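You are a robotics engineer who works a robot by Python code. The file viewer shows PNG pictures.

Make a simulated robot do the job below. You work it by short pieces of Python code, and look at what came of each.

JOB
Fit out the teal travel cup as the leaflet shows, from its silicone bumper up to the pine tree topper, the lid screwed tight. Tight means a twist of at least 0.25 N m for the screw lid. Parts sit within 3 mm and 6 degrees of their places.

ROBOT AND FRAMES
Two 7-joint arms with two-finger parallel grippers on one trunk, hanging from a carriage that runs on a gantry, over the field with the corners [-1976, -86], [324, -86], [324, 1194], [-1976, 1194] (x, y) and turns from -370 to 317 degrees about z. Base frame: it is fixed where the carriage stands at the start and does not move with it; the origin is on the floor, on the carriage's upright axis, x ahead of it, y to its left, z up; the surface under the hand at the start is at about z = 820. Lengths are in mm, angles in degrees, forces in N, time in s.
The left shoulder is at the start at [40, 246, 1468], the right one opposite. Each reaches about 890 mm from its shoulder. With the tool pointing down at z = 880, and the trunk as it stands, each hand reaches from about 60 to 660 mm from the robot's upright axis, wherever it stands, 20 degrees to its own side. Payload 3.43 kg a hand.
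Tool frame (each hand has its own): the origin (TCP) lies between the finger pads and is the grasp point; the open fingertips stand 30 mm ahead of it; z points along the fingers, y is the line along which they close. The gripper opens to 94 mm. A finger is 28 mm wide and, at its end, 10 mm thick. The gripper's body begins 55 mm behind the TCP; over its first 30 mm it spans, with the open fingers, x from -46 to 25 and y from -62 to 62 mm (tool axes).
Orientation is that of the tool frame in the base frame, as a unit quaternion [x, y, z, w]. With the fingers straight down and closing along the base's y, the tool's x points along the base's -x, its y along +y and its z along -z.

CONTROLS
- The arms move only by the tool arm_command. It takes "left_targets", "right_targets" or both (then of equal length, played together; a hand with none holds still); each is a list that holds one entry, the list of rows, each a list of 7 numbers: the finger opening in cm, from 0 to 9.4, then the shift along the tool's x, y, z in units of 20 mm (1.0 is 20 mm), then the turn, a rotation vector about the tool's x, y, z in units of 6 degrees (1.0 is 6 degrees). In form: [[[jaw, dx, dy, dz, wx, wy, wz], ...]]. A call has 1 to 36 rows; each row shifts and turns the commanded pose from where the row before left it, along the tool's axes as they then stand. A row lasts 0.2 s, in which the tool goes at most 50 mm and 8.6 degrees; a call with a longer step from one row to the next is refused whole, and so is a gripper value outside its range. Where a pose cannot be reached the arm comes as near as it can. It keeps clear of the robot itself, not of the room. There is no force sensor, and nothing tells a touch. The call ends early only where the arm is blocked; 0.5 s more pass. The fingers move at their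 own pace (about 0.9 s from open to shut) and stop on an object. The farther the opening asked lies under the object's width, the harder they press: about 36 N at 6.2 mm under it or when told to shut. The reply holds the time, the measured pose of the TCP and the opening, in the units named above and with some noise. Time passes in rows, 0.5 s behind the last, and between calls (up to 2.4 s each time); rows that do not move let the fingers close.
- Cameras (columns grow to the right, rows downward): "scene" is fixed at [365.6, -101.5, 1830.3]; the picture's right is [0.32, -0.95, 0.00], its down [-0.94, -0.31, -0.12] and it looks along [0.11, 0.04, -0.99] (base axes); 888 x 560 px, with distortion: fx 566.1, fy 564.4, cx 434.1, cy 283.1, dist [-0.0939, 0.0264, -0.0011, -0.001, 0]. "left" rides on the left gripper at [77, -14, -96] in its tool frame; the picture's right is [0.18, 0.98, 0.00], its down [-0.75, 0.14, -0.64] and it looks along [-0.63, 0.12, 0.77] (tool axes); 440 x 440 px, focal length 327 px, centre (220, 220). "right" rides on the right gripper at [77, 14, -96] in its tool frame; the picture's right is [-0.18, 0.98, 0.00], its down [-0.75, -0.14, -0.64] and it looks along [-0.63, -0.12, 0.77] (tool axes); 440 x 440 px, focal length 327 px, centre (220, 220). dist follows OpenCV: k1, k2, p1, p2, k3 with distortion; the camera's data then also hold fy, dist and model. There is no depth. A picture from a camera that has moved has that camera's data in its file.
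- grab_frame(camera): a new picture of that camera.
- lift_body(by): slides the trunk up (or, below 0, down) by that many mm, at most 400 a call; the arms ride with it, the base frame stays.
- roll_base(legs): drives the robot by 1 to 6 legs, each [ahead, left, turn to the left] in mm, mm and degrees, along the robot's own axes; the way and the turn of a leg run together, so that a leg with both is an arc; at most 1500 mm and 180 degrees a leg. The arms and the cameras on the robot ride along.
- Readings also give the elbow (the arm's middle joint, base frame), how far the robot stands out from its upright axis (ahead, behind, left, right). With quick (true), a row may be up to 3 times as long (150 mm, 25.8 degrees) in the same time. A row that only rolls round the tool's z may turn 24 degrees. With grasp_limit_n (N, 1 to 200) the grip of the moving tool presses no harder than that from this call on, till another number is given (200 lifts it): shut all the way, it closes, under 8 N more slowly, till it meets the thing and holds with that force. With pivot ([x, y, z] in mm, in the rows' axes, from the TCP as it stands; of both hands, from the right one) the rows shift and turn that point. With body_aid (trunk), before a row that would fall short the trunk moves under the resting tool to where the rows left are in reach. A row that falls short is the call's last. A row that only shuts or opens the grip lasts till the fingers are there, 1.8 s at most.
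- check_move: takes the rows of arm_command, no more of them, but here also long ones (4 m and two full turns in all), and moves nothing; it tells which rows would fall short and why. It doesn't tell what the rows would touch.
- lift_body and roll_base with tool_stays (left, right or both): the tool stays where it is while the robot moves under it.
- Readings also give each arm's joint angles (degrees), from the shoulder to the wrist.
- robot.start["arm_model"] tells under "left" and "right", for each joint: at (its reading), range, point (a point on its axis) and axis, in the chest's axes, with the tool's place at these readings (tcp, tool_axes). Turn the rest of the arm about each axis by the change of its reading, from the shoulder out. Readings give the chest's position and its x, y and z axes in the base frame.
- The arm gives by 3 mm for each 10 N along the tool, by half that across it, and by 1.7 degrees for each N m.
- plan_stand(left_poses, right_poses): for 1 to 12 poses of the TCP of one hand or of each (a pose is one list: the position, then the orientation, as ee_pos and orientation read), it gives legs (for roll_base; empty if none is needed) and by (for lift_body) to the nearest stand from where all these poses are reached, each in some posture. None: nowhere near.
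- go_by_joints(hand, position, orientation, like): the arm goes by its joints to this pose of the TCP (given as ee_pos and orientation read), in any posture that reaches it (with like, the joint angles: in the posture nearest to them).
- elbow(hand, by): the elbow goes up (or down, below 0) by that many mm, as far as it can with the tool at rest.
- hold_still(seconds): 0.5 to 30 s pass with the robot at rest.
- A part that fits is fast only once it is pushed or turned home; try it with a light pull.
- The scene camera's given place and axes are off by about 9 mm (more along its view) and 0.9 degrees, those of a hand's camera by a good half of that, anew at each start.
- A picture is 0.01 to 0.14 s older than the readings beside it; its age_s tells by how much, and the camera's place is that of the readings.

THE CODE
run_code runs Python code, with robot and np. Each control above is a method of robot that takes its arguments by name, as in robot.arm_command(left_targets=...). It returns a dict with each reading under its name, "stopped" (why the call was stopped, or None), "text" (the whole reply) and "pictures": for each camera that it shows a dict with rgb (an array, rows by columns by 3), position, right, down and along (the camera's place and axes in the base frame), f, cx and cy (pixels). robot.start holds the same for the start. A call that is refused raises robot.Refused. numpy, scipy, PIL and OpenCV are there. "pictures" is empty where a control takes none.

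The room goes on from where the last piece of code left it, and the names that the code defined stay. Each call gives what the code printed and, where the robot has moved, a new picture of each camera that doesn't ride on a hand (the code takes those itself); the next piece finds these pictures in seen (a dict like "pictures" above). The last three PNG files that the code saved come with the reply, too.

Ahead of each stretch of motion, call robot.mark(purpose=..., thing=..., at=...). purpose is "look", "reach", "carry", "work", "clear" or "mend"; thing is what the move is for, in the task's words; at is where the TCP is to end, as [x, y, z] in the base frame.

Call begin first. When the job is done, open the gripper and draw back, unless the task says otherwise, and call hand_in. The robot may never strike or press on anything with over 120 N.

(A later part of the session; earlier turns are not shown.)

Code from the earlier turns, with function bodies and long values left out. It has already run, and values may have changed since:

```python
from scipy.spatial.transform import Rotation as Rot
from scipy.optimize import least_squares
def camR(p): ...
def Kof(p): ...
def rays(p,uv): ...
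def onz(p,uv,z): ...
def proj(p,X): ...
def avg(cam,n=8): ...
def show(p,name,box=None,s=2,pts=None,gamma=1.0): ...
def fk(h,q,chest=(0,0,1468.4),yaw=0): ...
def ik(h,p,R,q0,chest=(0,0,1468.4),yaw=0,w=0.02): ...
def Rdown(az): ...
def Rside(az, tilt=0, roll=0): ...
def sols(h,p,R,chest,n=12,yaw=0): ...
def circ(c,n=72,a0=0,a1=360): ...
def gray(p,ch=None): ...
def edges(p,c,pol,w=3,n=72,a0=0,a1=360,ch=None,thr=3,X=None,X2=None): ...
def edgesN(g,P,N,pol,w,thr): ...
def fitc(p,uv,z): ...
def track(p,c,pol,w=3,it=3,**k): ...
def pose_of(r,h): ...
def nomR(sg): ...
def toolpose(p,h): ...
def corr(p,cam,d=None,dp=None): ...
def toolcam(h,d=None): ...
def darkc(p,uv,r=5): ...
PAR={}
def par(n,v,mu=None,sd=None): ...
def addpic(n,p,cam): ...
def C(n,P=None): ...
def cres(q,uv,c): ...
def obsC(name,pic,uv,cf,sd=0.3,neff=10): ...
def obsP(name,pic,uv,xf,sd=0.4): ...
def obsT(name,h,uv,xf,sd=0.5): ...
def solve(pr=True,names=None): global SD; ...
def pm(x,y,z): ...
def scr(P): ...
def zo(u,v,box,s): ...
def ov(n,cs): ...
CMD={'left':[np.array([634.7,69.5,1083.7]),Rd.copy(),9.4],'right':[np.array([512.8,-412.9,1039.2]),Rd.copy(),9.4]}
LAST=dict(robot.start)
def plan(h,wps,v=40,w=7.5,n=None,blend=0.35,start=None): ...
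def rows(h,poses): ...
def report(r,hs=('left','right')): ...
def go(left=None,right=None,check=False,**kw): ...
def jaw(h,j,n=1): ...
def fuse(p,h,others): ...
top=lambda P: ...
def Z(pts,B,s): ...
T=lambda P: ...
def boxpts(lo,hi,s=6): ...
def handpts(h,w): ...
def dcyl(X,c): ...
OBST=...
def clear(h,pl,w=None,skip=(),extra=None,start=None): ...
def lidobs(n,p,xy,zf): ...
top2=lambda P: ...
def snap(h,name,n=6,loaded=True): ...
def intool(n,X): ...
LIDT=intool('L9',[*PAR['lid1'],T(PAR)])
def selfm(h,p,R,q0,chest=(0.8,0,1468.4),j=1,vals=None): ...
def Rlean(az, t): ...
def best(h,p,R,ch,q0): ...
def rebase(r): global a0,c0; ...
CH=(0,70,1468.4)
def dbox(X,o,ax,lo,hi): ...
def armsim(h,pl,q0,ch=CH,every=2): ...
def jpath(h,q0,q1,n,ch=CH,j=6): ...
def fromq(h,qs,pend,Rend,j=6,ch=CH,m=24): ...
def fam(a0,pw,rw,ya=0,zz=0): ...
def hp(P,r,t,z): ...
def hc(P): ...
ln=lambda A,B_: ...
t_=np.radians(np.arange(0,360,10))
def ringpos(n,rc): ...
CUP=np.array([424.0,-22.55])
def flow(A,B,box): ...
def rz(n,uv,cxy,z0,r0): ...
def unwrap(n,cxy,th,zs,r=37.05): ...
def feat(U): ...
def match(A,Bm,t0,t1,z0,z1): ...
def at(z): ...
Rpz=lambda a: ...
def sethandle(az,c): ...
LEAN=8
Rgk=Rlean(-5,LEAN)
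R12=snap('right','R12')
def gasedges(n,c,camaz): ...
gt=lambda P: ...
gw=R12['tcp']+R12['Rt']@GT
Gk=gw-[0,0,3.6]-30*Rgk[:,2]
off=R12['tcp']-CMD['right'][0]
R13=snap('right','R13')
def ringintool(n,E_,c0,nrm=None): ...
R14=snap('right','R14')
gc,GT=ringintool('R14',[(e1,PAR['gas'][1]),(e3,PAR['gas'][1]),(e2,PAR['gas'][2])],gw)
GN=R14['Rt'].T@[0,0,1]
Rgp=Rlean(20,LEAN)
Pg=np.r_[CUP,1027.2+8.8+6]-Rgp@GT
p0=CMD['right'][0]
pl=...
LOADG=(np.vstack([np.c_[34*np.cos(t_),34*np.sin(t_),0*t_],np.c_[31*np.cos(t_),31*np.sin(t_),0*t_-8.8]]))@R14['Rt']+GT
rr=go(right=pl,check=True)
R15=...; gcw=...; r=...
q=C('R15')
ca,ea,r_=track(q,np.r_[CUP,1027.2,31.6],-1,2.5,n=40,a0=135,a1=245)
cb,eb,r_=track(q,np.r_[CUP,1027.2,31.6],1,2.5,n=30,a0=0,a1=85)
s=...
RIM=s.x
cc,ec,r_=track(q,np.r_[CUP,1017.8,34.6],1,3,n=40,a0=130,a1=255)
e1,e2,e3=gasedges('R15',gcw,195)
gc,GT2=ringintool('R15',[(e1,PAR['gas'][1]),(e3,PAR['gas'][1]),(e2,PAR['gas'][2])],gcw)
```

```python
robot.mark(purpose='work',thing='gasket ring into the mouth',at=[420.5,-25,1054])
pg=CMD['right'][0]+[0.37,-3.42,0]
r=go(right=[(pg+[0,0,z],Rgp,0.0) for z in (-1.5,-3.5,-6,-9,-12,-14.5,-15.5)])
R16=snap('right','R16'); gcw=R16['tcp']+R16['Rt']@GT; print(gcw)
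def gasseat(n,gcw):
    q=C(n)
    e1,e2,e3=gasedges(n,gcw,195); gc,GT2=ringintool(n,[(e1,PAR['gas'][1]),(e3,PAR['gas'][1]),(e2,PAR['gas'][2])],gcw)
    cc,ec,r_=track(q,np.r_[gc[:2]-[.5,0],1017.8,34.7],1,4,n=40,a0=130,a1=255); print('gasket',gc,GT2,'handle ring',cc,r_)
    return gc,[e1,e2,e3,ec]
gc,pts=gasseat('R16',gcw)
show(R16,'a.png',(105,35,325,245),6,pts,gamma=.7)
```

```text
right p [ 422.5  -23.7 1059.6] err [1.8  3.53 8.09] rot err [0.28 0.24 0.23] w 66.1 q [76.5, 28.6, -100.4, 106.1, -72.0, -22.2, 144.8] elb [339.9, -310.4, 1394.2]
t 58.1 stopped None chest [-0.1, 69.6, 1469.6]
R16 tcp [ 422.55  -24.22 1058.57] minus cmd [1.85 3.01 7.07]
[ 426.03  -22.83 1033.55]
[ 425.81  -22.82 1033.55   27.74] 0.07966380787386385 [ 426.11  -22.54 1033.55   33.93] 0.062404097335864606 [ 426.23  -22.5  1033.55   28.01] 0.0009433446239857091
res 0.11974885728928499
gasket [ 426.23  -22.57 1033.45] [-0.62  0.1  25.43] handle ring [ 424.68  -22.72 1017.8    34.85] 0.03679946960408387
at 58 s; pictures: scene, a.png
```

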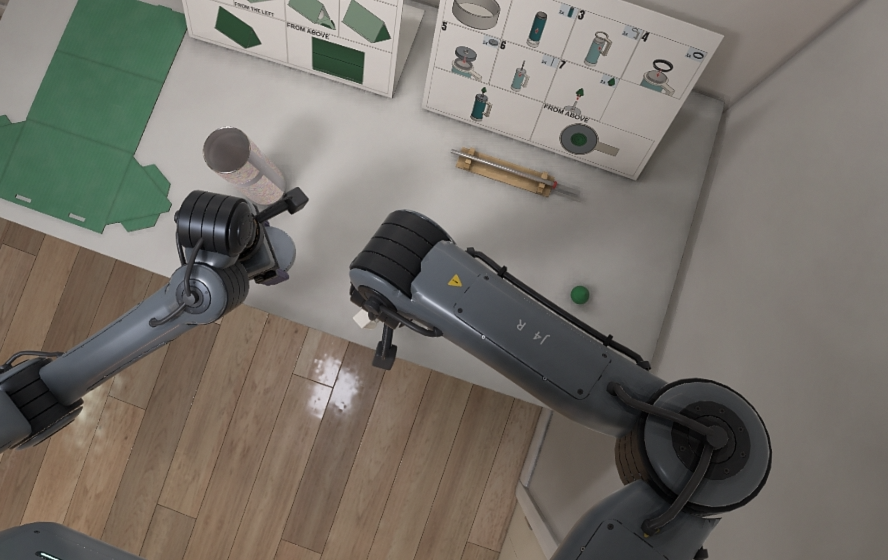

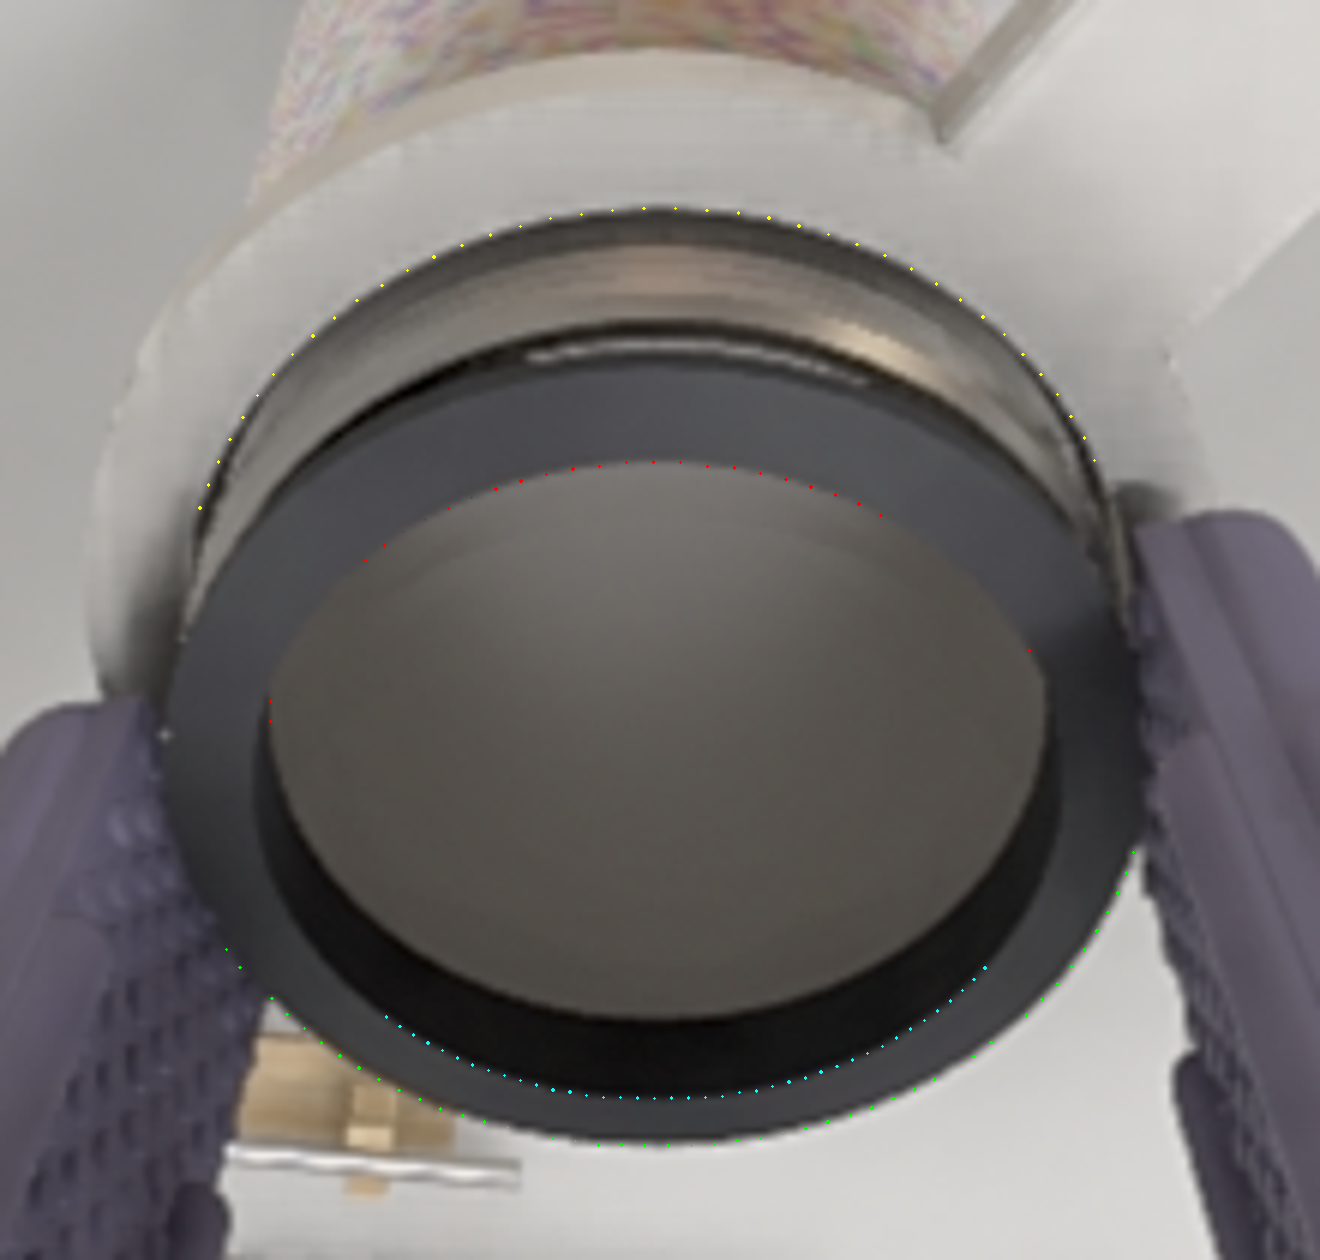

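```python
def cupfeat(n,guess):
    q=C(n); o=[]
    g=np.array(guess,float)
    o.append(edges(q,np.r_[g[:2]+[-.64,-.05],g[2]-9.25,34.75],1,2,n=50,a0=125,a1=260))           # handle ring, inner top edge
    o.append(edges(q,np.r_[g[:2],g[2],32.7],1,2.2,n=40,a0=150,a1=225))                             # rim, outer edge of the dark flat
    o.append(edges(q,np.r_[g[:2]+[-.64,-.05],g[2]-14.5,41.5],-1,2.5,n=30,a0=172,a1=215,ch=(-1,0,2),thr=2)) # ring's lower outer edge
    return o
f15=cupfeat('R15',RIM); q=C('R15')
ref=[rz('R15',f15[0],RIM[:2]+[-.64,-.05],1017.8,34.7)[0]]
s=least_squares(lambda x:cres(q,f15[1],[*RIM,x[0]]),[32.7]); r_rim=s.x[0]
s=least_squares(lambda x:cres(q,f15[2],[*(RIM[:2]+[-.64,-.05]),x[0],41.5]),[1012.4]); z_low=s.x[0]; print(ref,r_rim,z_low)
def cupin(n,guess):
    f=cupfeat(n,guess); q=C(n)
    s=least_squares(lambda x:np.r_[cres(q,f[0],[x[0]-.64,x[1]-.05,x[2]+ref[0][0]-RIM[2],ref[0][1]]),cres(q,f[1],[*x,r_rim]),cres(q,f[2],[x[0]-.64,x[1]-.05,x[2]+z_low-RIM[2],41.5])],guess,loss='soft_l1',f_scale=.3)
    print('rim',s.x,np.median(np.abs(s.fun)),[len(a) for a in f]); return s.x,f
rim,f=cupin('R16',[425.3,-22.7,1027.3]); print('gasket - rim',gc-rim)
tipw=R16['tcp']+np.array([[0,-33,30],[0,33,30],[13.6,33,30]])@R16['Rt'].T; print(tipw-rim)
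show(R16,'a.png',(105,35,325,245),5,f,gamma=.7)
```

```text
[array([1017.82,   34.76])] 32.93311791539311 1011.2336225954657
rim [ 424.84  -22.77 1028.12] 0.13896187409647104 [50, 40, 26]
gasket - rim [1.38 0.2  5.33]
[[ 12.84 -30.83   0.5 ]
 [-10.01  31.09   0.95]
 [-22.66  26.44  -0.87]]
at 58 s; pictures: a.png
```

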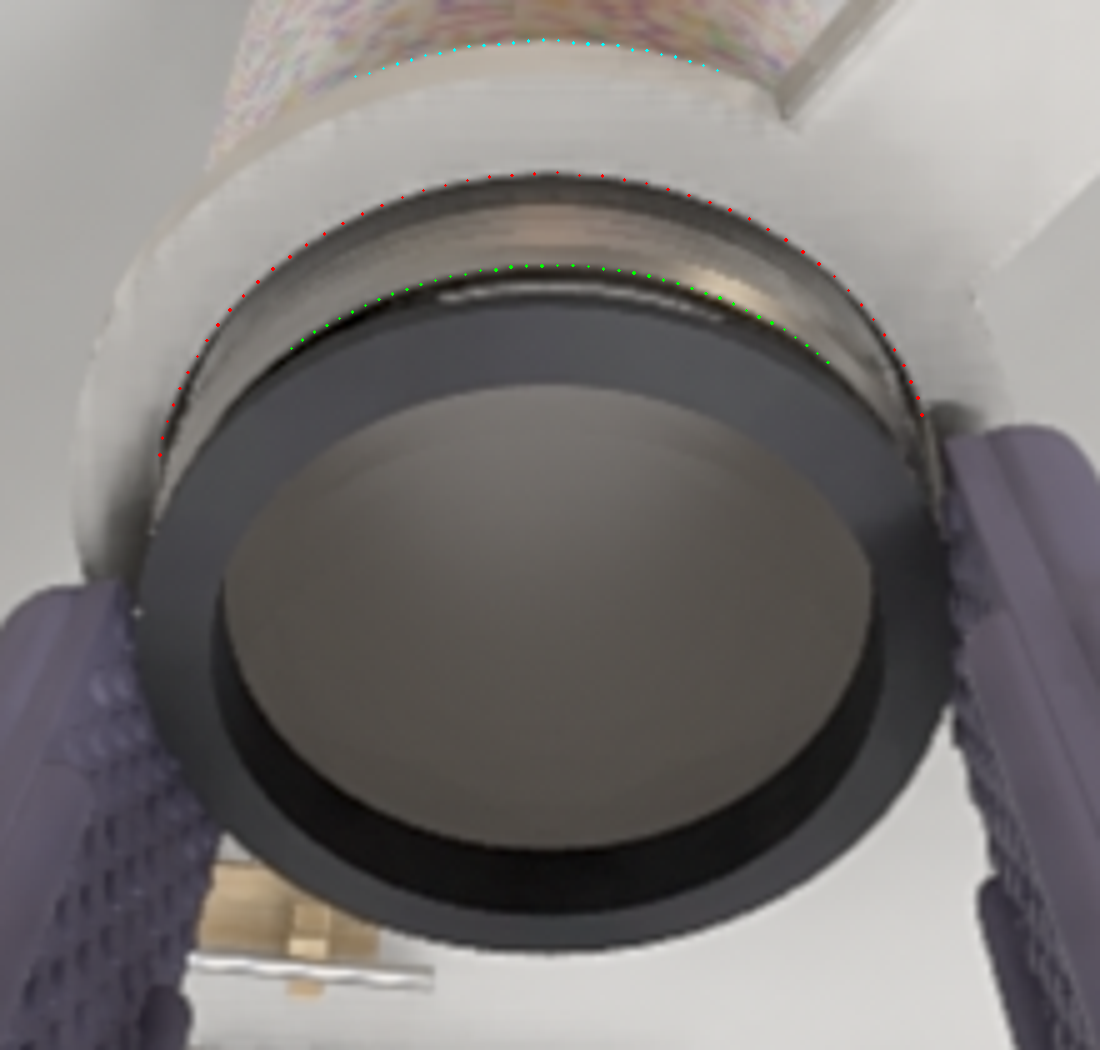

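```python
robot.mark(purpose='clear',thing='gasket ring',at=[421,-24,1059])
r=go(right=[(pg+[0,0,-11],Rgp,0.0),(pg+[0,0,-9],Rgp,0.0),(pg+[0,0,-9],Rgp,7.6)])
R17=snap('right','R17'); rim,f=cupin('R17',[424.5,-23.2,1027.5])
gc,pts=gasseat('R17',rim+[0,0,3]); print('gasket - rim',gc-rim)
show(R17,'a.png',(105,35,325,245),6,pts,gamma=.7)
```

```text
right p [ 422.3  -25.3 1059.2] err [1.6  1.93 1.19] rot err [-0.08  0.3   0.21] w 76.3 q [76.6, 28.5, -100.4, 106.1, -72.5, -22.3, 145.1] elb [342.8, -312.7, 1390.7]
t 58.9 stopped None chest [-0.3, 69.7, 1469.2]
R17 tcp [ 422.44  -26.16 1059.2 ] minus cmd [1.74 1.07 1.19]
Traceback (most recent call last):
  File "code62", line 15, in <lambda>
    s=least_squares(lambda x:np.r_[cres(q,f[0],[x[0]-.64,x[1]-.05,x[2]+ref[0][0]-RIM[2],ref[0][1]]),cres(q,f[1],[*x,r_rim]),cres(q,f[2],[x[0]-.64,x[1]-.05,x[2]+z_low-RIM[2],41.5])],guess,loss='soft_l1',f_scale=.3)
                                                                                                    ~~~~^^^^^^^^^^^^^^^^^^^
  File "code8", line 15, in cres
    X=onz(q,uv,c[2]); v=X[:,:2]-np.array(c[:2]); v/=np.linalg.norm(v,axis=1)[:,None]
  File "code3", line 17, in onz
    d=rays(p,uv); o=np.array(p['position'],float)
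  File "code3", line 13, in rays
    n=cv2.undistortPoints(uv,K,D).reshape(-1,2)
      ~~~~~~~~~~~~~~~~~~~^^^^^^^^
cv2.error: OpenCV(4.12.0) /io/opencv/modules/calib3d/src/undistort.dispatch.cpp:347: error: (-215:Assertion failed) CV_IS_MAT(_src) && CV_IS_MAT(_dst) && (_src->rows == 1 || _src->cols == 1) && (_dst->rows == 1 || _dst->cols == 1) && _src->cols + _src->rows - 1 == _dst->rows + _dst->cols - 1 && (CV_MAT_TYPE(_src->type) == CV_32FC2 || CV_MAT_TYPE(_src->type) == CV_64FC2) && (CV_MAT_TYPE(_dst->type) == CV_32FC2 || CV_MAT_TYPE(_dst->type) == CV_64FC2) in function 'cvUndistortPointsInternal'
at 59 s; pictures: scene
```

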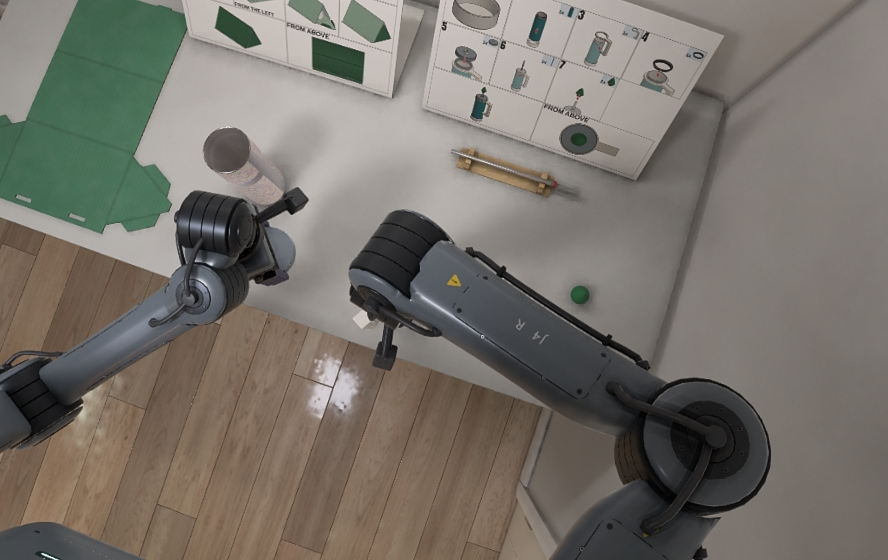

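```python
q=C('R17')
gc,pts=gasseat('R17',np.array([424.8,-23.3,1029.8]))
f0=edges(q,np.r_[424,-23.3,1017.8,34.75],1,4,n=50,a0=125,a1=260)
s=least_squares(lambda x:cres(q,f0,[*x,34.76]),[424,-23,1017.8],loss='soft_l1',f_scale=.3); print('ring',s.x,'gasket-ring',gc-s.x)
show(R17,'a.png',(105,35,325,245),6,pts,gamma=.7)
```

```text
[ 424.51  -23.17 1029.8    27.99] 0.04126694752992499 [ 424.62  -23.32 1029.8    34.02] 0.057954981692351026 [ 424.79  -23.23 1029.8    28.05] 0.016690569735539285
res 0.0655962883500474
gasket [ 424.64  -23.26 1029.87] [ 0.87  1.99 29.48] handle ring [ 424.25  -23.52 1017.8    34.94] 0.036277318337905484
ring [ 423.78  -23.62 1018.54] gasket-ring [ 0.86  0.36 11.33]
at 59 s; pictures: a.png
```

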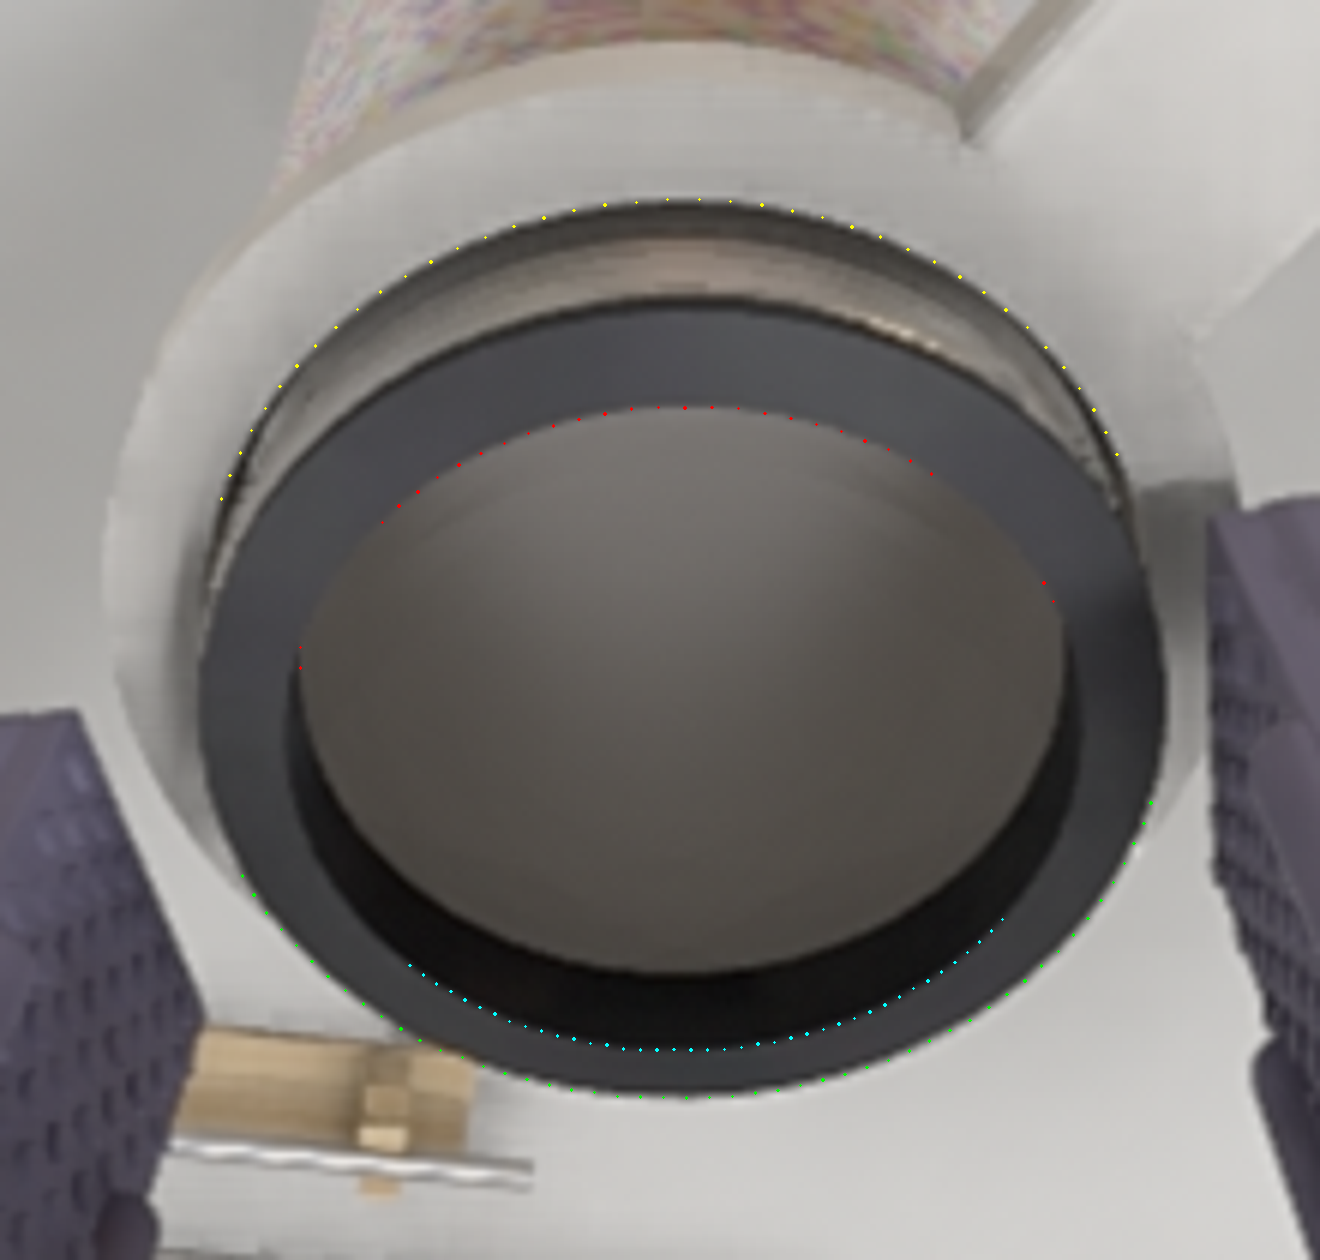

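```python
CMD['right'][0]=CMD['right'][0]+[1.3,1.5,0.8]
OBST['cup']=lambda X:np.minimum.reduce([dcyl(X,(*CUP,37,820,1013)),dcyl(X,(*CUP,34,820,1029.5)),dcyl(X,(*CUP,41,820,857))])
Rh=Rside(62,0,180); th_=Rh[:,2]; Ph=np.r_[CUP,950]-3*th_
p0=CMD['right'][0]
W=[(p0+[-2,-4,22],Rgp,9.4),((400,-85,1078),Rside(35,62,180),9.4),((378,-122,1020),Rside(52,30,180),9.4),(Ph-95*th_+[0,0,10],Rside(62,4,180),9.4),(Ph-62*th_,Rh,9.4)]
pl=plan('right',W,v=38,w=8.2); clear('right',pl); rr=go(right=pl,check=True); armsim('right',pl,LAST['right_joint angles'],every=3)
pl2=plan('right',[(Ph,)],start=pl[-1]); clear('right',pl2,start=pl[-1]); go(right=pl+pl2,check=True);
```

```text
{('fing', 'cup'): (10.7, 0), ('fing', 'handle'): (13.9, 0), ('cam', 'table'): (28.0, 13)}
14 every row is in reach
0 [ 421.  -28. 1071.] [ 0.13  0.05 -0.99] [  86.   27. -111.  109.  -66.  -17.  150.] elb [ 353. -305. 1437.] wr [ 395.  -38. 1255.] 0.0
3 [ 403.  -78. 1078.] [ 0.36  0.24 -0.9 ] [ 62.  52. -88. 125. -56. -38. 113.] elb [ 245. -426. 1361.] wr [ 333. -119. 1252.] 0.0
6 [ 387. -106. 1045.] [ 0.5   0.52 -0.69] [ -2.  59. -36. 123. -24. -25.  51.] elb [  60. -457. 1278.] wr [ 291. -206. 1175.] 0.0
9 [ 378. -118. 1001.] [ 0.53  0.76 -0.37] [  4.  63. -58. 106.   3.  13.  37.] elb [  70. -465. 1291.] wr [ 277. -268. 1071.] 0.0
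12 [388. -90. 954.] [ 0.47  0.88 -0.02] [  4.  44. -55.  80.  -1.  45.  27.] elb [  78. -395. 1211.] wr [ 294. -251.  956.] 0.0
13 [393. -80. 950.] [0.47 0.88 0.  ] [  5.  42. -53.  77.  -3.  47.  26.] elb [  81. -383. 1201.] wr [ 309. -253.  952.] 0.0
{('fing', 'cup'): (7.0, 3), ('fing', 'handle'): (10.9, 3), ('body', 'cup'): (21.2, 3), ('body', 'handle'): (23.1, 3), ('cam', 'table'): (28.0, 1)}
18 every row is in reach
at 59 s; pictures: scene
```

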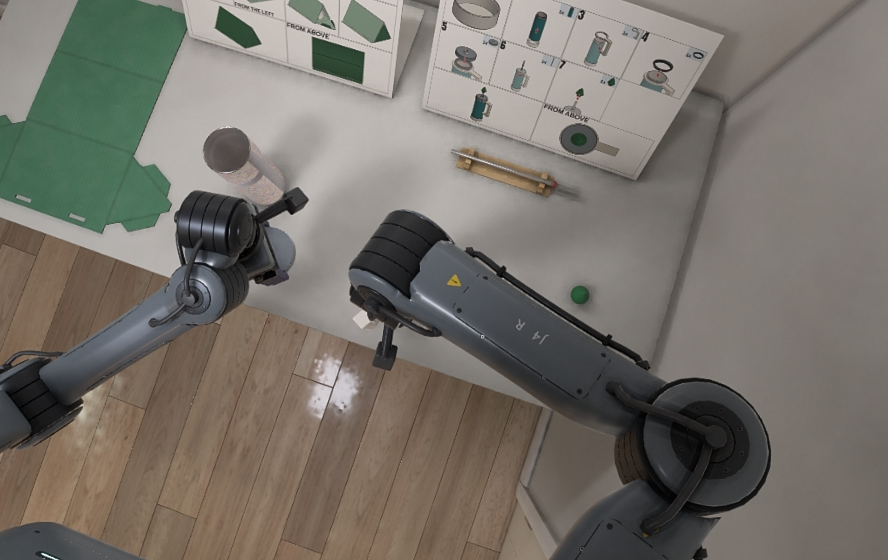

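```python
qn=LAST['right_joint angles']
q1,e=ik('right',p0+[-2,-4,25],Rgp,qn,CH); print(q1.round(0),e)
Rh=Rside(55,0,180); th_=Rh[:,2]; Ph=np.r_[CUP,950]-3*th_
q2,e=ik('right',Ph-80*th_,Rh,[-13,18,-15,80,-45,30,-8],CH); print(q2.round(0),e)
pj=jpath('right',q1,q2,10,j=9.4); clear('right',pj,start=(p0+[-2,-4,25],Rgp,9.4))
```

```text
[ 79.  30. -99. 110. -75. -21. 148.] 0.0008611509271818756
[-13.  24. -10.  77. -47.  36.  -6.] 0.0013915093995822783
0.1 [ 395.   21. 1072.] [-0.02  0.23 -0.97] elb [ 332. -314. 1361.] j5 [ 420.  -46. 1329.] wr [ 399.  -22. 1257.]
0.2 [ 376.   64. 1070.] [-0.15  0.41 -0.9 ] elb [ 314. -311. 1320.] j5 [ 427.  -50. 1306.] wr [ 404.  -14. 1241.]
0.3 [ 367.   97. 1073.] [-0.23  0.59 -0.78] elb [ 291. -309. 1281.] j5 [ 432.  -62. 1279.] wr [ 410.  -14. 1221.]
0.4 [ 367.  117. 1077.] [-0.26  0.74 -0.62] elb [ 261. -307. 1246.] j5 [ 434.  -80. 1246.] wr [ 416.  -24. 1195.]
0.5 [ 375.  122. 1078.] [-0.22  0.86 -0.45] elb [ 227. -306. 1215.] j5 [ 429. -106. 1207.] wr [ 417.  -42. 1164.]
0.6 [ 388.  111. 1071.] [-0.13  0.95 -0.29] elb [ 187. -305. 1190.] j5 [ 416. -137. 1164.] wr [ 412.  -69. 1125.]
0.7 [ 401.   84. 1054.] [ 0.02  0.99 -0.15] elb [ 144. -305. 1171.] j5 [ 391. -174. 1117.] wr [ 397. -104. 1082.]
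0.8 [ 407.   40. 1026.] [ 0.2   0.98 -0.05] elb [  98. -305. 1159.] j5 [ 353. -214. 1071.] wr [ 369. -146. 1036.]
0.9 [400. -19. 990.] [ 0.39  0.92 -0.  ] elb [  50. -306. 1154.] j5 [ 301. -257. 1030.] wr [ 326. -194.  990.]
1.0 [376. -91. 950.] [ 0.57  0.82 -0.  ] elb [   1. -307. 1157.] j5 [ 235. -301.  995.] wr [ 267. -246.  950.]
{('fing', 'cup'): (-25.6, 8), ('fing', 'handle'): (-5.8, 8), ('body', 'cup'): (-30.9, 7), ('body', 'handle'): (-2.9, 7), ('cam', 'cup'): (13.3, 6), ('cam', 'table'): (28.0, 9), ('cam', 'handle'): (-1.2, 6), ('wrist', 'cup'): (-3.8, 6), ('wrist', 'handle'): (-1.1, 6)}
at 59 s; pictures: none, as the robot has not moved
```

```python
robot.mark(purpose='clear',thing='gasket ring',at=[418,-27,1077])
r=go(right=plan('right',[(p0+[-3,-2,18],Rlean(20,14),9.4)],v=15))
robot.mark(purpose='reach',thing='travel cup, to hold it',at=Ph.round(1).tolist())
r=robot.elbow(hand='right',by=-250); report(r,['right']); print(r['stands out'])
p0=CMD['right'][0]
W=[((398,-80,1076),Rside(32,58,180),9.4),((372,-115,1018),Rside(46,28,180),9.4),(Ph-92*th_+[0,0,10],Rside(55,4,180),9.4),(Ph-62*th_,Rh,9.4)]
pl=plan('right',W,v=38,w=8.2); clear('right',pl); 
pl2=plan('right',[(Ph,)],start=pl[-1]); clear('right',pl2,start=pl[-1]); rr=go(right=pl+pl2,check=True)
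```

```text
right p [ 418.4  -27.3 1077. ] err [-0.6   0.43  0.19] rot err [0.05 0.12 0.21] w 94.1 q [77.1, 31.9, -99.9, 113.0, -70.7, -28.4, 147.0] elb [333.1, -333.2, 1396.5]
t 60.0 stopped None chest [-0.3, 69.8, 1469.3]
right p [ 419.   -29.1 1077.2] err [-0.   -1.37  0.39] rot err [0.05 0.12 0.21] w 94.1 q [63.1, 32.5, -81.8, 111.5, -82.9, -34.8, 143.1] elb [312.7, -331.8, 1332.4]
t 61.1 stopped None chest [0.3, 70.3, 1468.9]
[493.0, 94.0, 365.0, 470.0]
{('fing', 'cup'): (15.0, 1), ('fing', 'handle'): (17.8, 5), ('cam', 'table'): (28.0, 12)}
{('fing', 'cup'): (7.0, 3), ('fing', 'handle'): (9.8, 3), ('body', 'cup'): (21.2, 3), ('body', 'handle'): (23.1, 3), ('cam', 'table'): (28.0, 0)}
17 every row is in reach
at 61 s; pictures: scene
```

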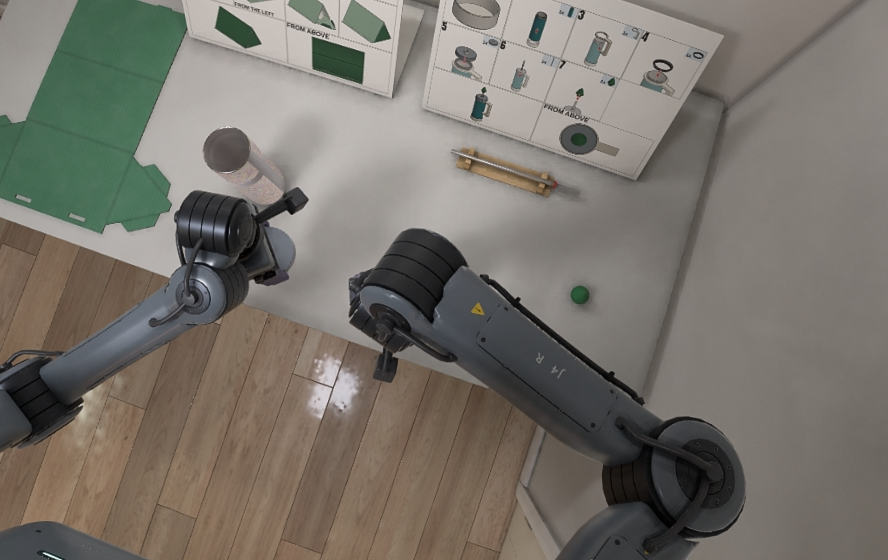

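```python
Pq=np.array([442,-28,1086.]); Rq=Rlean(25,46)
selfm('right',Pq,Rq,LAST['right_joint angles'],CH,j=2,vals=range(-90,1,15))
pl=plan('right',[(Pq,Rq,9.4)],w=8.2); clear('right',pl); rr=go(right=pl,check=True)
```

```text
[ 51.  51. -90. 124. -12. -54.  84.] elb [ 223. -420. 1317.] j5 [ 311. -159. 1245.] 0.0
[ 37.  50. -75. 124. -14. -55.  76.] elb [ 191. -417. 1282.] j5 [ 306. -160. 1238.] 0.0
[ 24.  47. -60. 124. -16. -56.  67.] elb [ 155. -406. 1245.] j5 [ 299. -161. 1231.] 0.0
[ 11.  41. -45. 124. -18. -57.  56.] elb [ 112. -380. 1205.] j5 [ 291. -159. 1221.] 0.0
[ -2.  29. -30. 124. -20. -59.  40.] elb [  57. -326. 1164.] j5 [ 278. -152. 1210.] 0.0
[-13.   8. -15. 124. -19. -62.  14.] elb [  -6. -214. 1134.] j5 [ 259. -132. 1196.] 0.0
[-20. -23.  -0. 124. -15. -65. -24.] elb [ -35.  -44. 1164.] j5 [ 244.  -93. 1194.] 3.2
{('fing', 'cup'): (18.4, 1), ('fing', 'handle'): (26.7, 0)}
6 every row is in reach
at 61 s; pictures: scene
```

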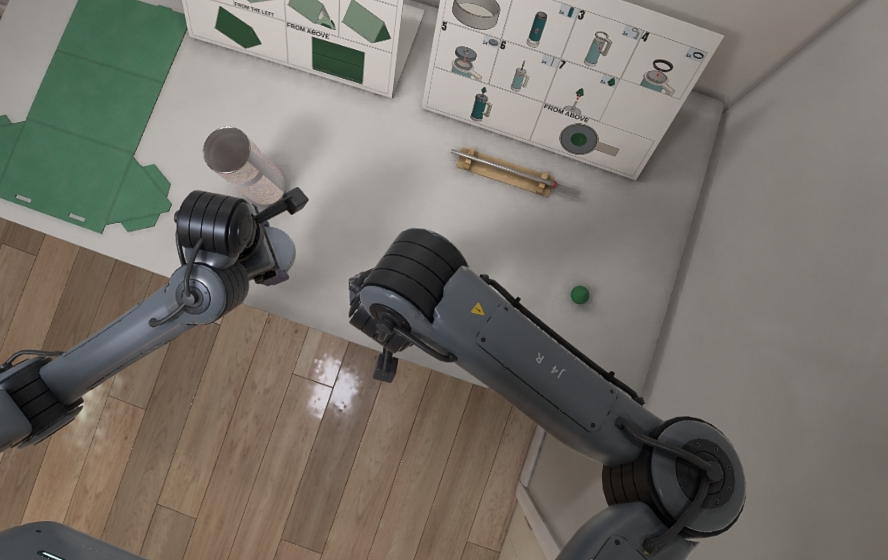

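```python
def vline(obs):
    A=[];b=[]
    for n,uv in obs:
        q=C(n)
        for d in rays(q,uv):
            nn=np.array([-d[1],d[0]]); nn/=np.linalg.norm(nn); A.append(nn); b.append(nn@q['position'][:2])
    return np.linalg.lstsq(np.array(A),np.array(b),rcond=None)[0]
print(vline([('R2',Z([(830,364),(1095,323)],(0,0),2.5)),('S0',[(735,104),(860,3)])]))
Pq=np.array([470,-8,1084.]); Rq=Rlean(16,44)
selfm('right',Pq,Rq,LAST['right_joint angles'],CH,j=2,vals=range(-90,-14,15))
pl=plan('right',[(Pq,Rq,9.4)],w=8.2); clear('right',pl); rr=go(right=pl,check=True)
```

```text
[ 966.64 -491.34]
[ 56.  42. -90. 118. -29. -62. 106.] elb [ 268. -378. 1316.] j5 [ 350. -111. 1261.] 0.0
[ 42.  42. -75. 118. -25. -64.  92.] elb [ 228. -378. 1270.] j5 [ 341. -118. 1247.] 0.0
[ 27.  38. -60. 118. -19. -66.  73.] elb [ 181. -365. 1223.] j5 [ 326. -120. 1230.] 0.0
[ 11.  30. -45. 118.  -6. -67.  46.] elb [ 119. -325. 1173.] j5 [ 302. -110. 1208.] 0.0
[ -5.   8. -30. 118.  18. -66.  -3.] elb [  35. -207. 1130.] j5 [ 272.  -61. 1194.] 0.0
[-14. -23. -15. 118.  29. -60. -48.] elb [  -6.  -36. 1162.] j5 [ 272.  -13. 1217.] 0.4
{('fing', 'cup'): (18.3, 1), ('fing', 'handle'): (26.6, 0)}
6 every row is in reach
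at 61 s; pictures: scene
```

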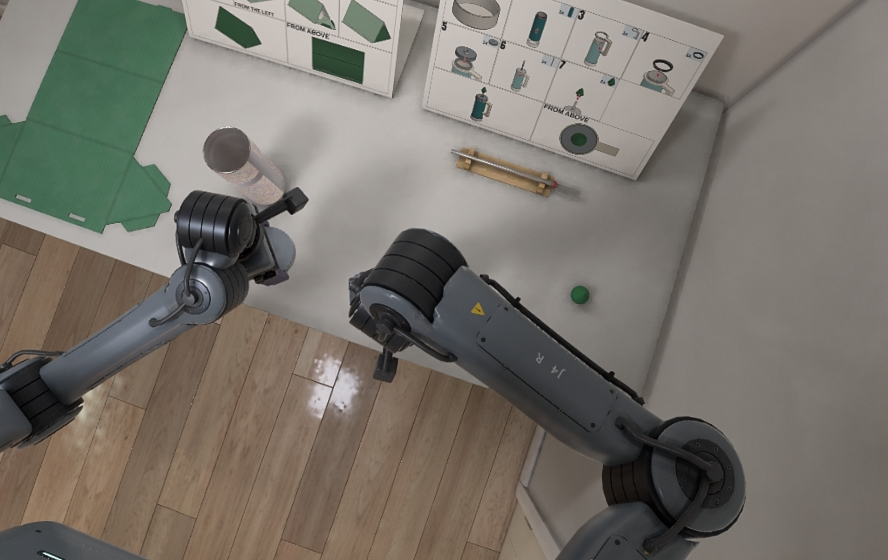

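```python
r=go(right=pl); print(r['stands out'])
r=robot.elbow(hand='right',by=1142-r['right_elbow'][2]); report(r,['right']); print(r['stands out'])
W=[((420,-95,1062),Rside(32,38,180),9.4),((378,-122,1005),Rside(46,20,180),9.4),(Ph-90*th_+[0,0,8],Rside(55,3,180),9.4),(Ph-60*th_,Rh,9.4)]
pl=plan('right',W,v=38,w=8.2); clear('right',pl); 
pl2=plan('right',[(Ph,)],start=pl[-1]); clear('right',pl2,start=pl[-1]); rr=go(right=pl+pl2,check=True)
```

```text
right p [ 470.1   -7.7 1084.5] err [0.1 0.3 0.5] rot err [0.02 0.25 0.14] w 94.1 q [60.9, 40.8, -94.8, 117.4, -29.8, -60.6, 111.4] elb [276.2, -375.5, 1331.9]
t 62.7 stopped None chest [-0.7, 70.1, 1469.0]
[515.0, 94.0, 365.0, 512.0]
right p [ 470.1   -7.8 1084.7] err [0.1 0.2 0.7] rot err [0.04 0.21 0.41] w 94.1 q [1.1, 19.0, -35.9, 118.2, 5.4, -67.2, 21.0] elb [71.2, -270.4, 1146.9]
t 65.1 stopped None chest [-0.7, 70.1, 1468.8]
[515.0, 94.0, 365.0, 415.0]
{('fing', 'cup'): (-1.7, 3), ('fing', 'handle'): (2.5, 4), ('cam', 'table'): (28.0, 10)}
{('fing', 'cup'): (7.0, 3), ('fing', 'handle'): (9.8, 2), ('body', 'cup'): (21.2, 3), ('body', 'handle'): (23.1, 3), ('cam', 'table'): (28.0, 1)}
15 every row is in reach
at 65 s; pictures: scene
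```

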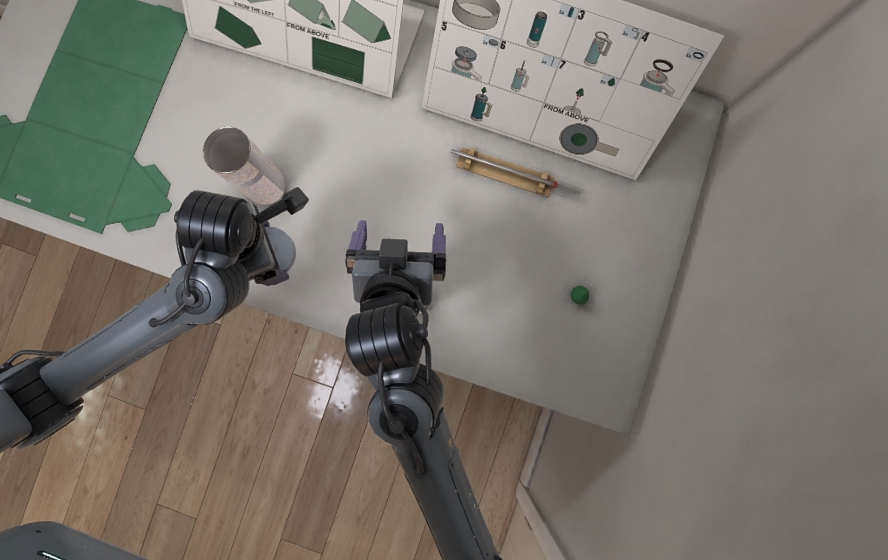

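```python
W=[((415,-95,1076),Rside(30,38,180),9.4),((372,-128,1015),Rside(46,20,180),9.4),(Ph-92*th_+[0,0,8],Rside(55,3,180),9.4),(Ph-58*th_,Rh,9.4),(Ph+[1,1,0.5],Rh,9.4)]
pl=plan('right',W,v=32,w=8.2); clear('right',pl); rr=go(right=pl,check=True)
```

```text
{('fing', 'cup'): (6.8, 12), ('fing', 'handle'): (10.0, 12), ('body', 'cup'): (19.8, 12), ('body', 'handle'): (21.7, 12), ('cam', 'table'): (28.1, 10)}
13 every row is in reach
at 65 s; pictures: scene
```

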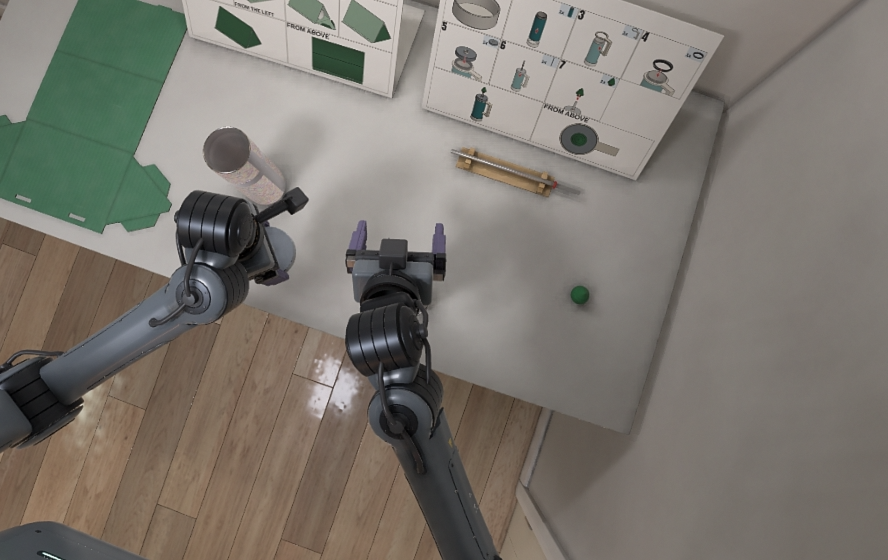

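```python
W2=W[:-1]; pl=plan('right',W2,v=32,w=8.2)
r=go(right=pl); print(r['stands out'])
R18=snap('right','R18'); S22=avg('scene',8); addpic('S22',S22,'scene')
rp=ringpos('S22',np.r_[CUP,1017.8]); print(CUP-rp)
c,e,rr=track(C('S22'),np.r_[CUP,1029.3,33.9],1,2); print(c,rr)
show(S22,'a.png',(335,235,475,375),8,[e],gamma=.8)
```

```text
right p [388.5 -71.5 949.3] err [-0.51  1.02 -0.7 ] rot err [-0.25 -0.04  0.2 ] w 94.1 q [-10.4, 26.1, -18.6, 78.1, -36.6, 36.7, -0.5] elb [13.1, -317.1, 1159.1]
t 68.0 stopped None chest [0.1, 69.6, 1468.7]
[493.0, 94.0, 365.0, 461.0]
R18 tcp [388.27 -71.46 948.97] minus cmd [-0.74  1.06 -1.03]
[ 424.36  -22.27 1017.8    35.12] 0.28783006989152327 [ 423.7   -23.06 1017.8    41.57] 0.14111088695664264
[-0.03  0.12]
[ 423.51  -23.29 1029.3    34.62] 0.2812078717310982
at 68 s; pictures: scene, a.png
```

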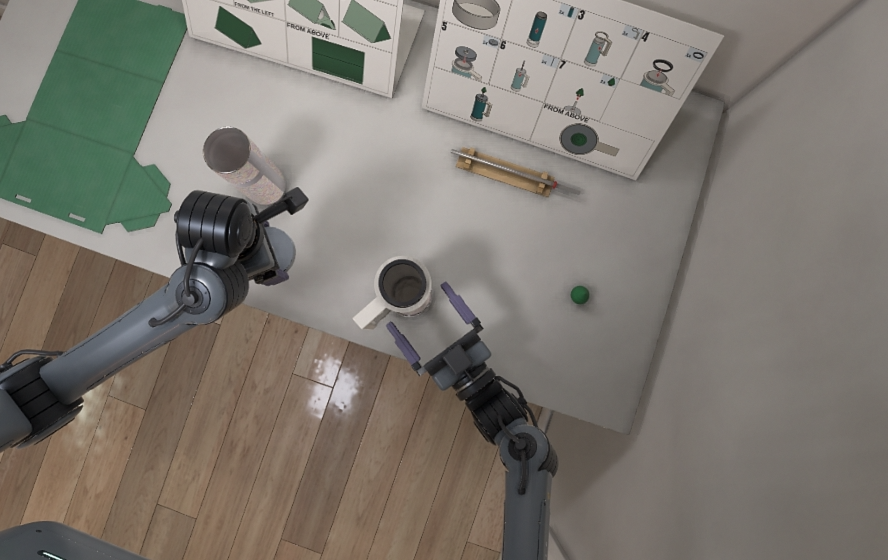

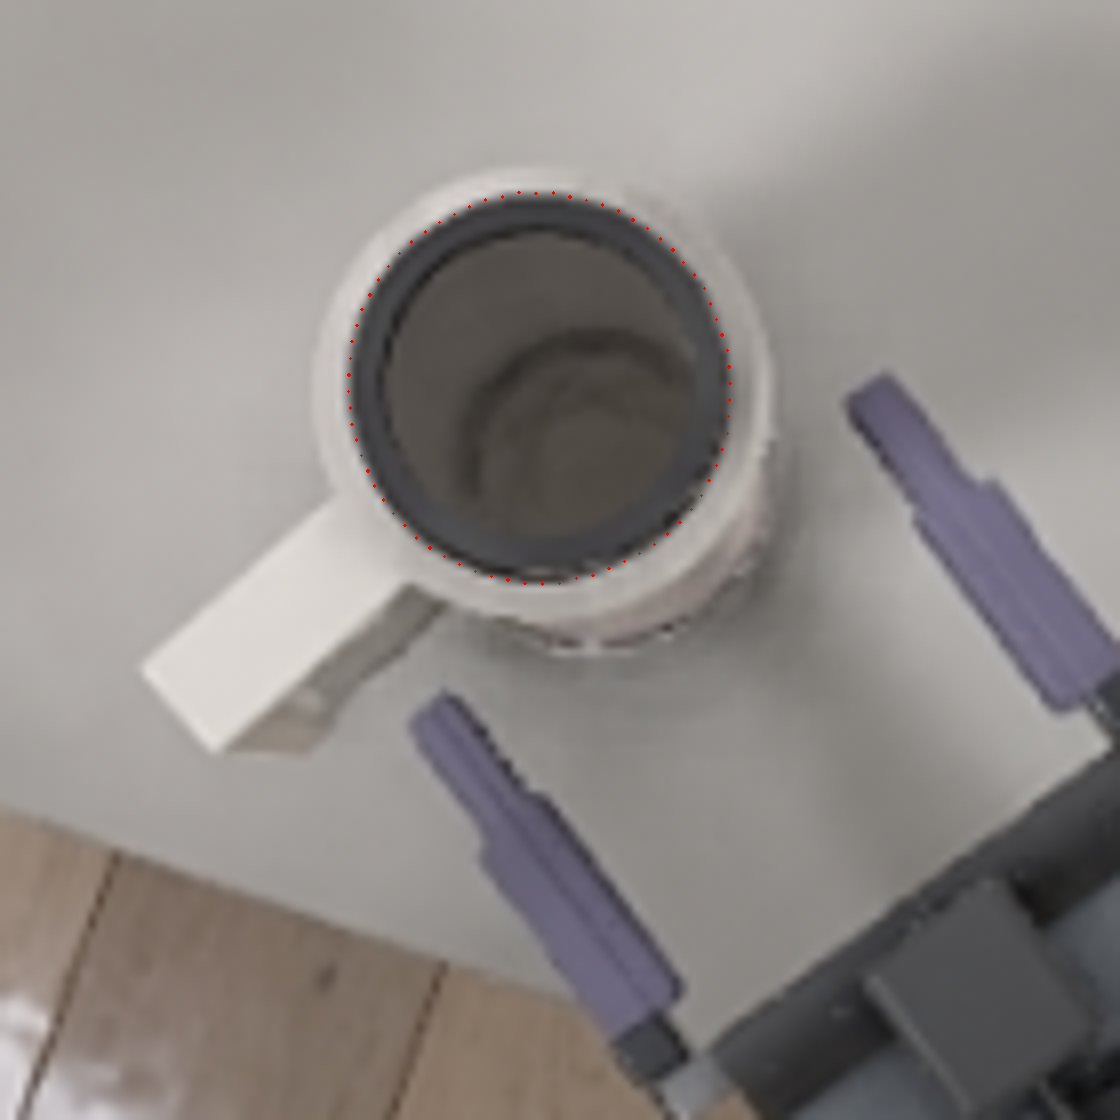

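```python
Rh2=Rot.from_rotvec(np.radians([0.25,0.04,-0.2])).as_matrix()@Rh
Phc=Ph+[0.7,-1.0,1.0]
pl=plan('right',[(Phc,Rh2,9.4)],v=22); pl+=[(Phc,Rh2,0.0)]
r=go(right=pl,grasp_limit_n=200)
R19=snap('right','R19'); S23=avg('scene',8); addpic('S23',S23,'scene')
rp=ringpos('S23',np.r_[CUP,1017.8]); print(CUP-rp)
c,e,rr=track(C('S23'),np.r_[CUP,1029.3,33.9],1,2); print(c,rr)
Rl=CMD['left'][1]; Pl=np.r_[CUP,1036]-Rl@LIDT
p0=CMD['left'][0]
pl=plan('left',[((408,150,1066),),(Pl+[-3,25,1],),(Pl,)],v=35)
LOADL=np.vstack([np.c_[38.7*np.cos(t_),38.7*np.sin(t_),0*t_+z] for z in (33,18)])
clear('left',pl,w=77,extra=LOADL); rr=go(left=pl,check=True)
show(R19,'a.png',None,2)
```

```text
right p [421.6 -27.2 951.5] err [-1.38 -1.19  0.5 ] rot err [-0.11  0.03  0.29] w 78.6 q [-4.8, 21.3, -21.6, 74.8, -35.4, 32.8, -0.5] elb [42.7, -289.6, 1145.8]
t 70.3 stopped None chest [0.1, 69.7, 1468.7]
R19 tcp [422.2  -26.5  951.03] minus cmd [-0.78 -0.49  0.03]
[ 425.17  -22.81 1017.8    35.1 ] 0.2818499164224413 [ 424.59  -23.56 1017.8    41.6 ] 0.14663076029053457
[-0.88  0.63]
[ 424.32  -23.83 1029.3    34.61] 0.2790262540556263
{('fing', 'cup'): (9.7, 6), ('fing', 'handle'): (20.8, 5), ('load', 'cup'): (6.3, 5), ('load', 'handle'): (17.6, 5)}
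9 left hand would fall short: row 8 (row 8: the arm would meet the robot's body; short by 17.0 mm and 0.0 degrees; another posture of the arm reaches the last pose; with body_aid the robot looks for a place from which the rows are in reach)
at 70 s; pictures: scene, a.png
```

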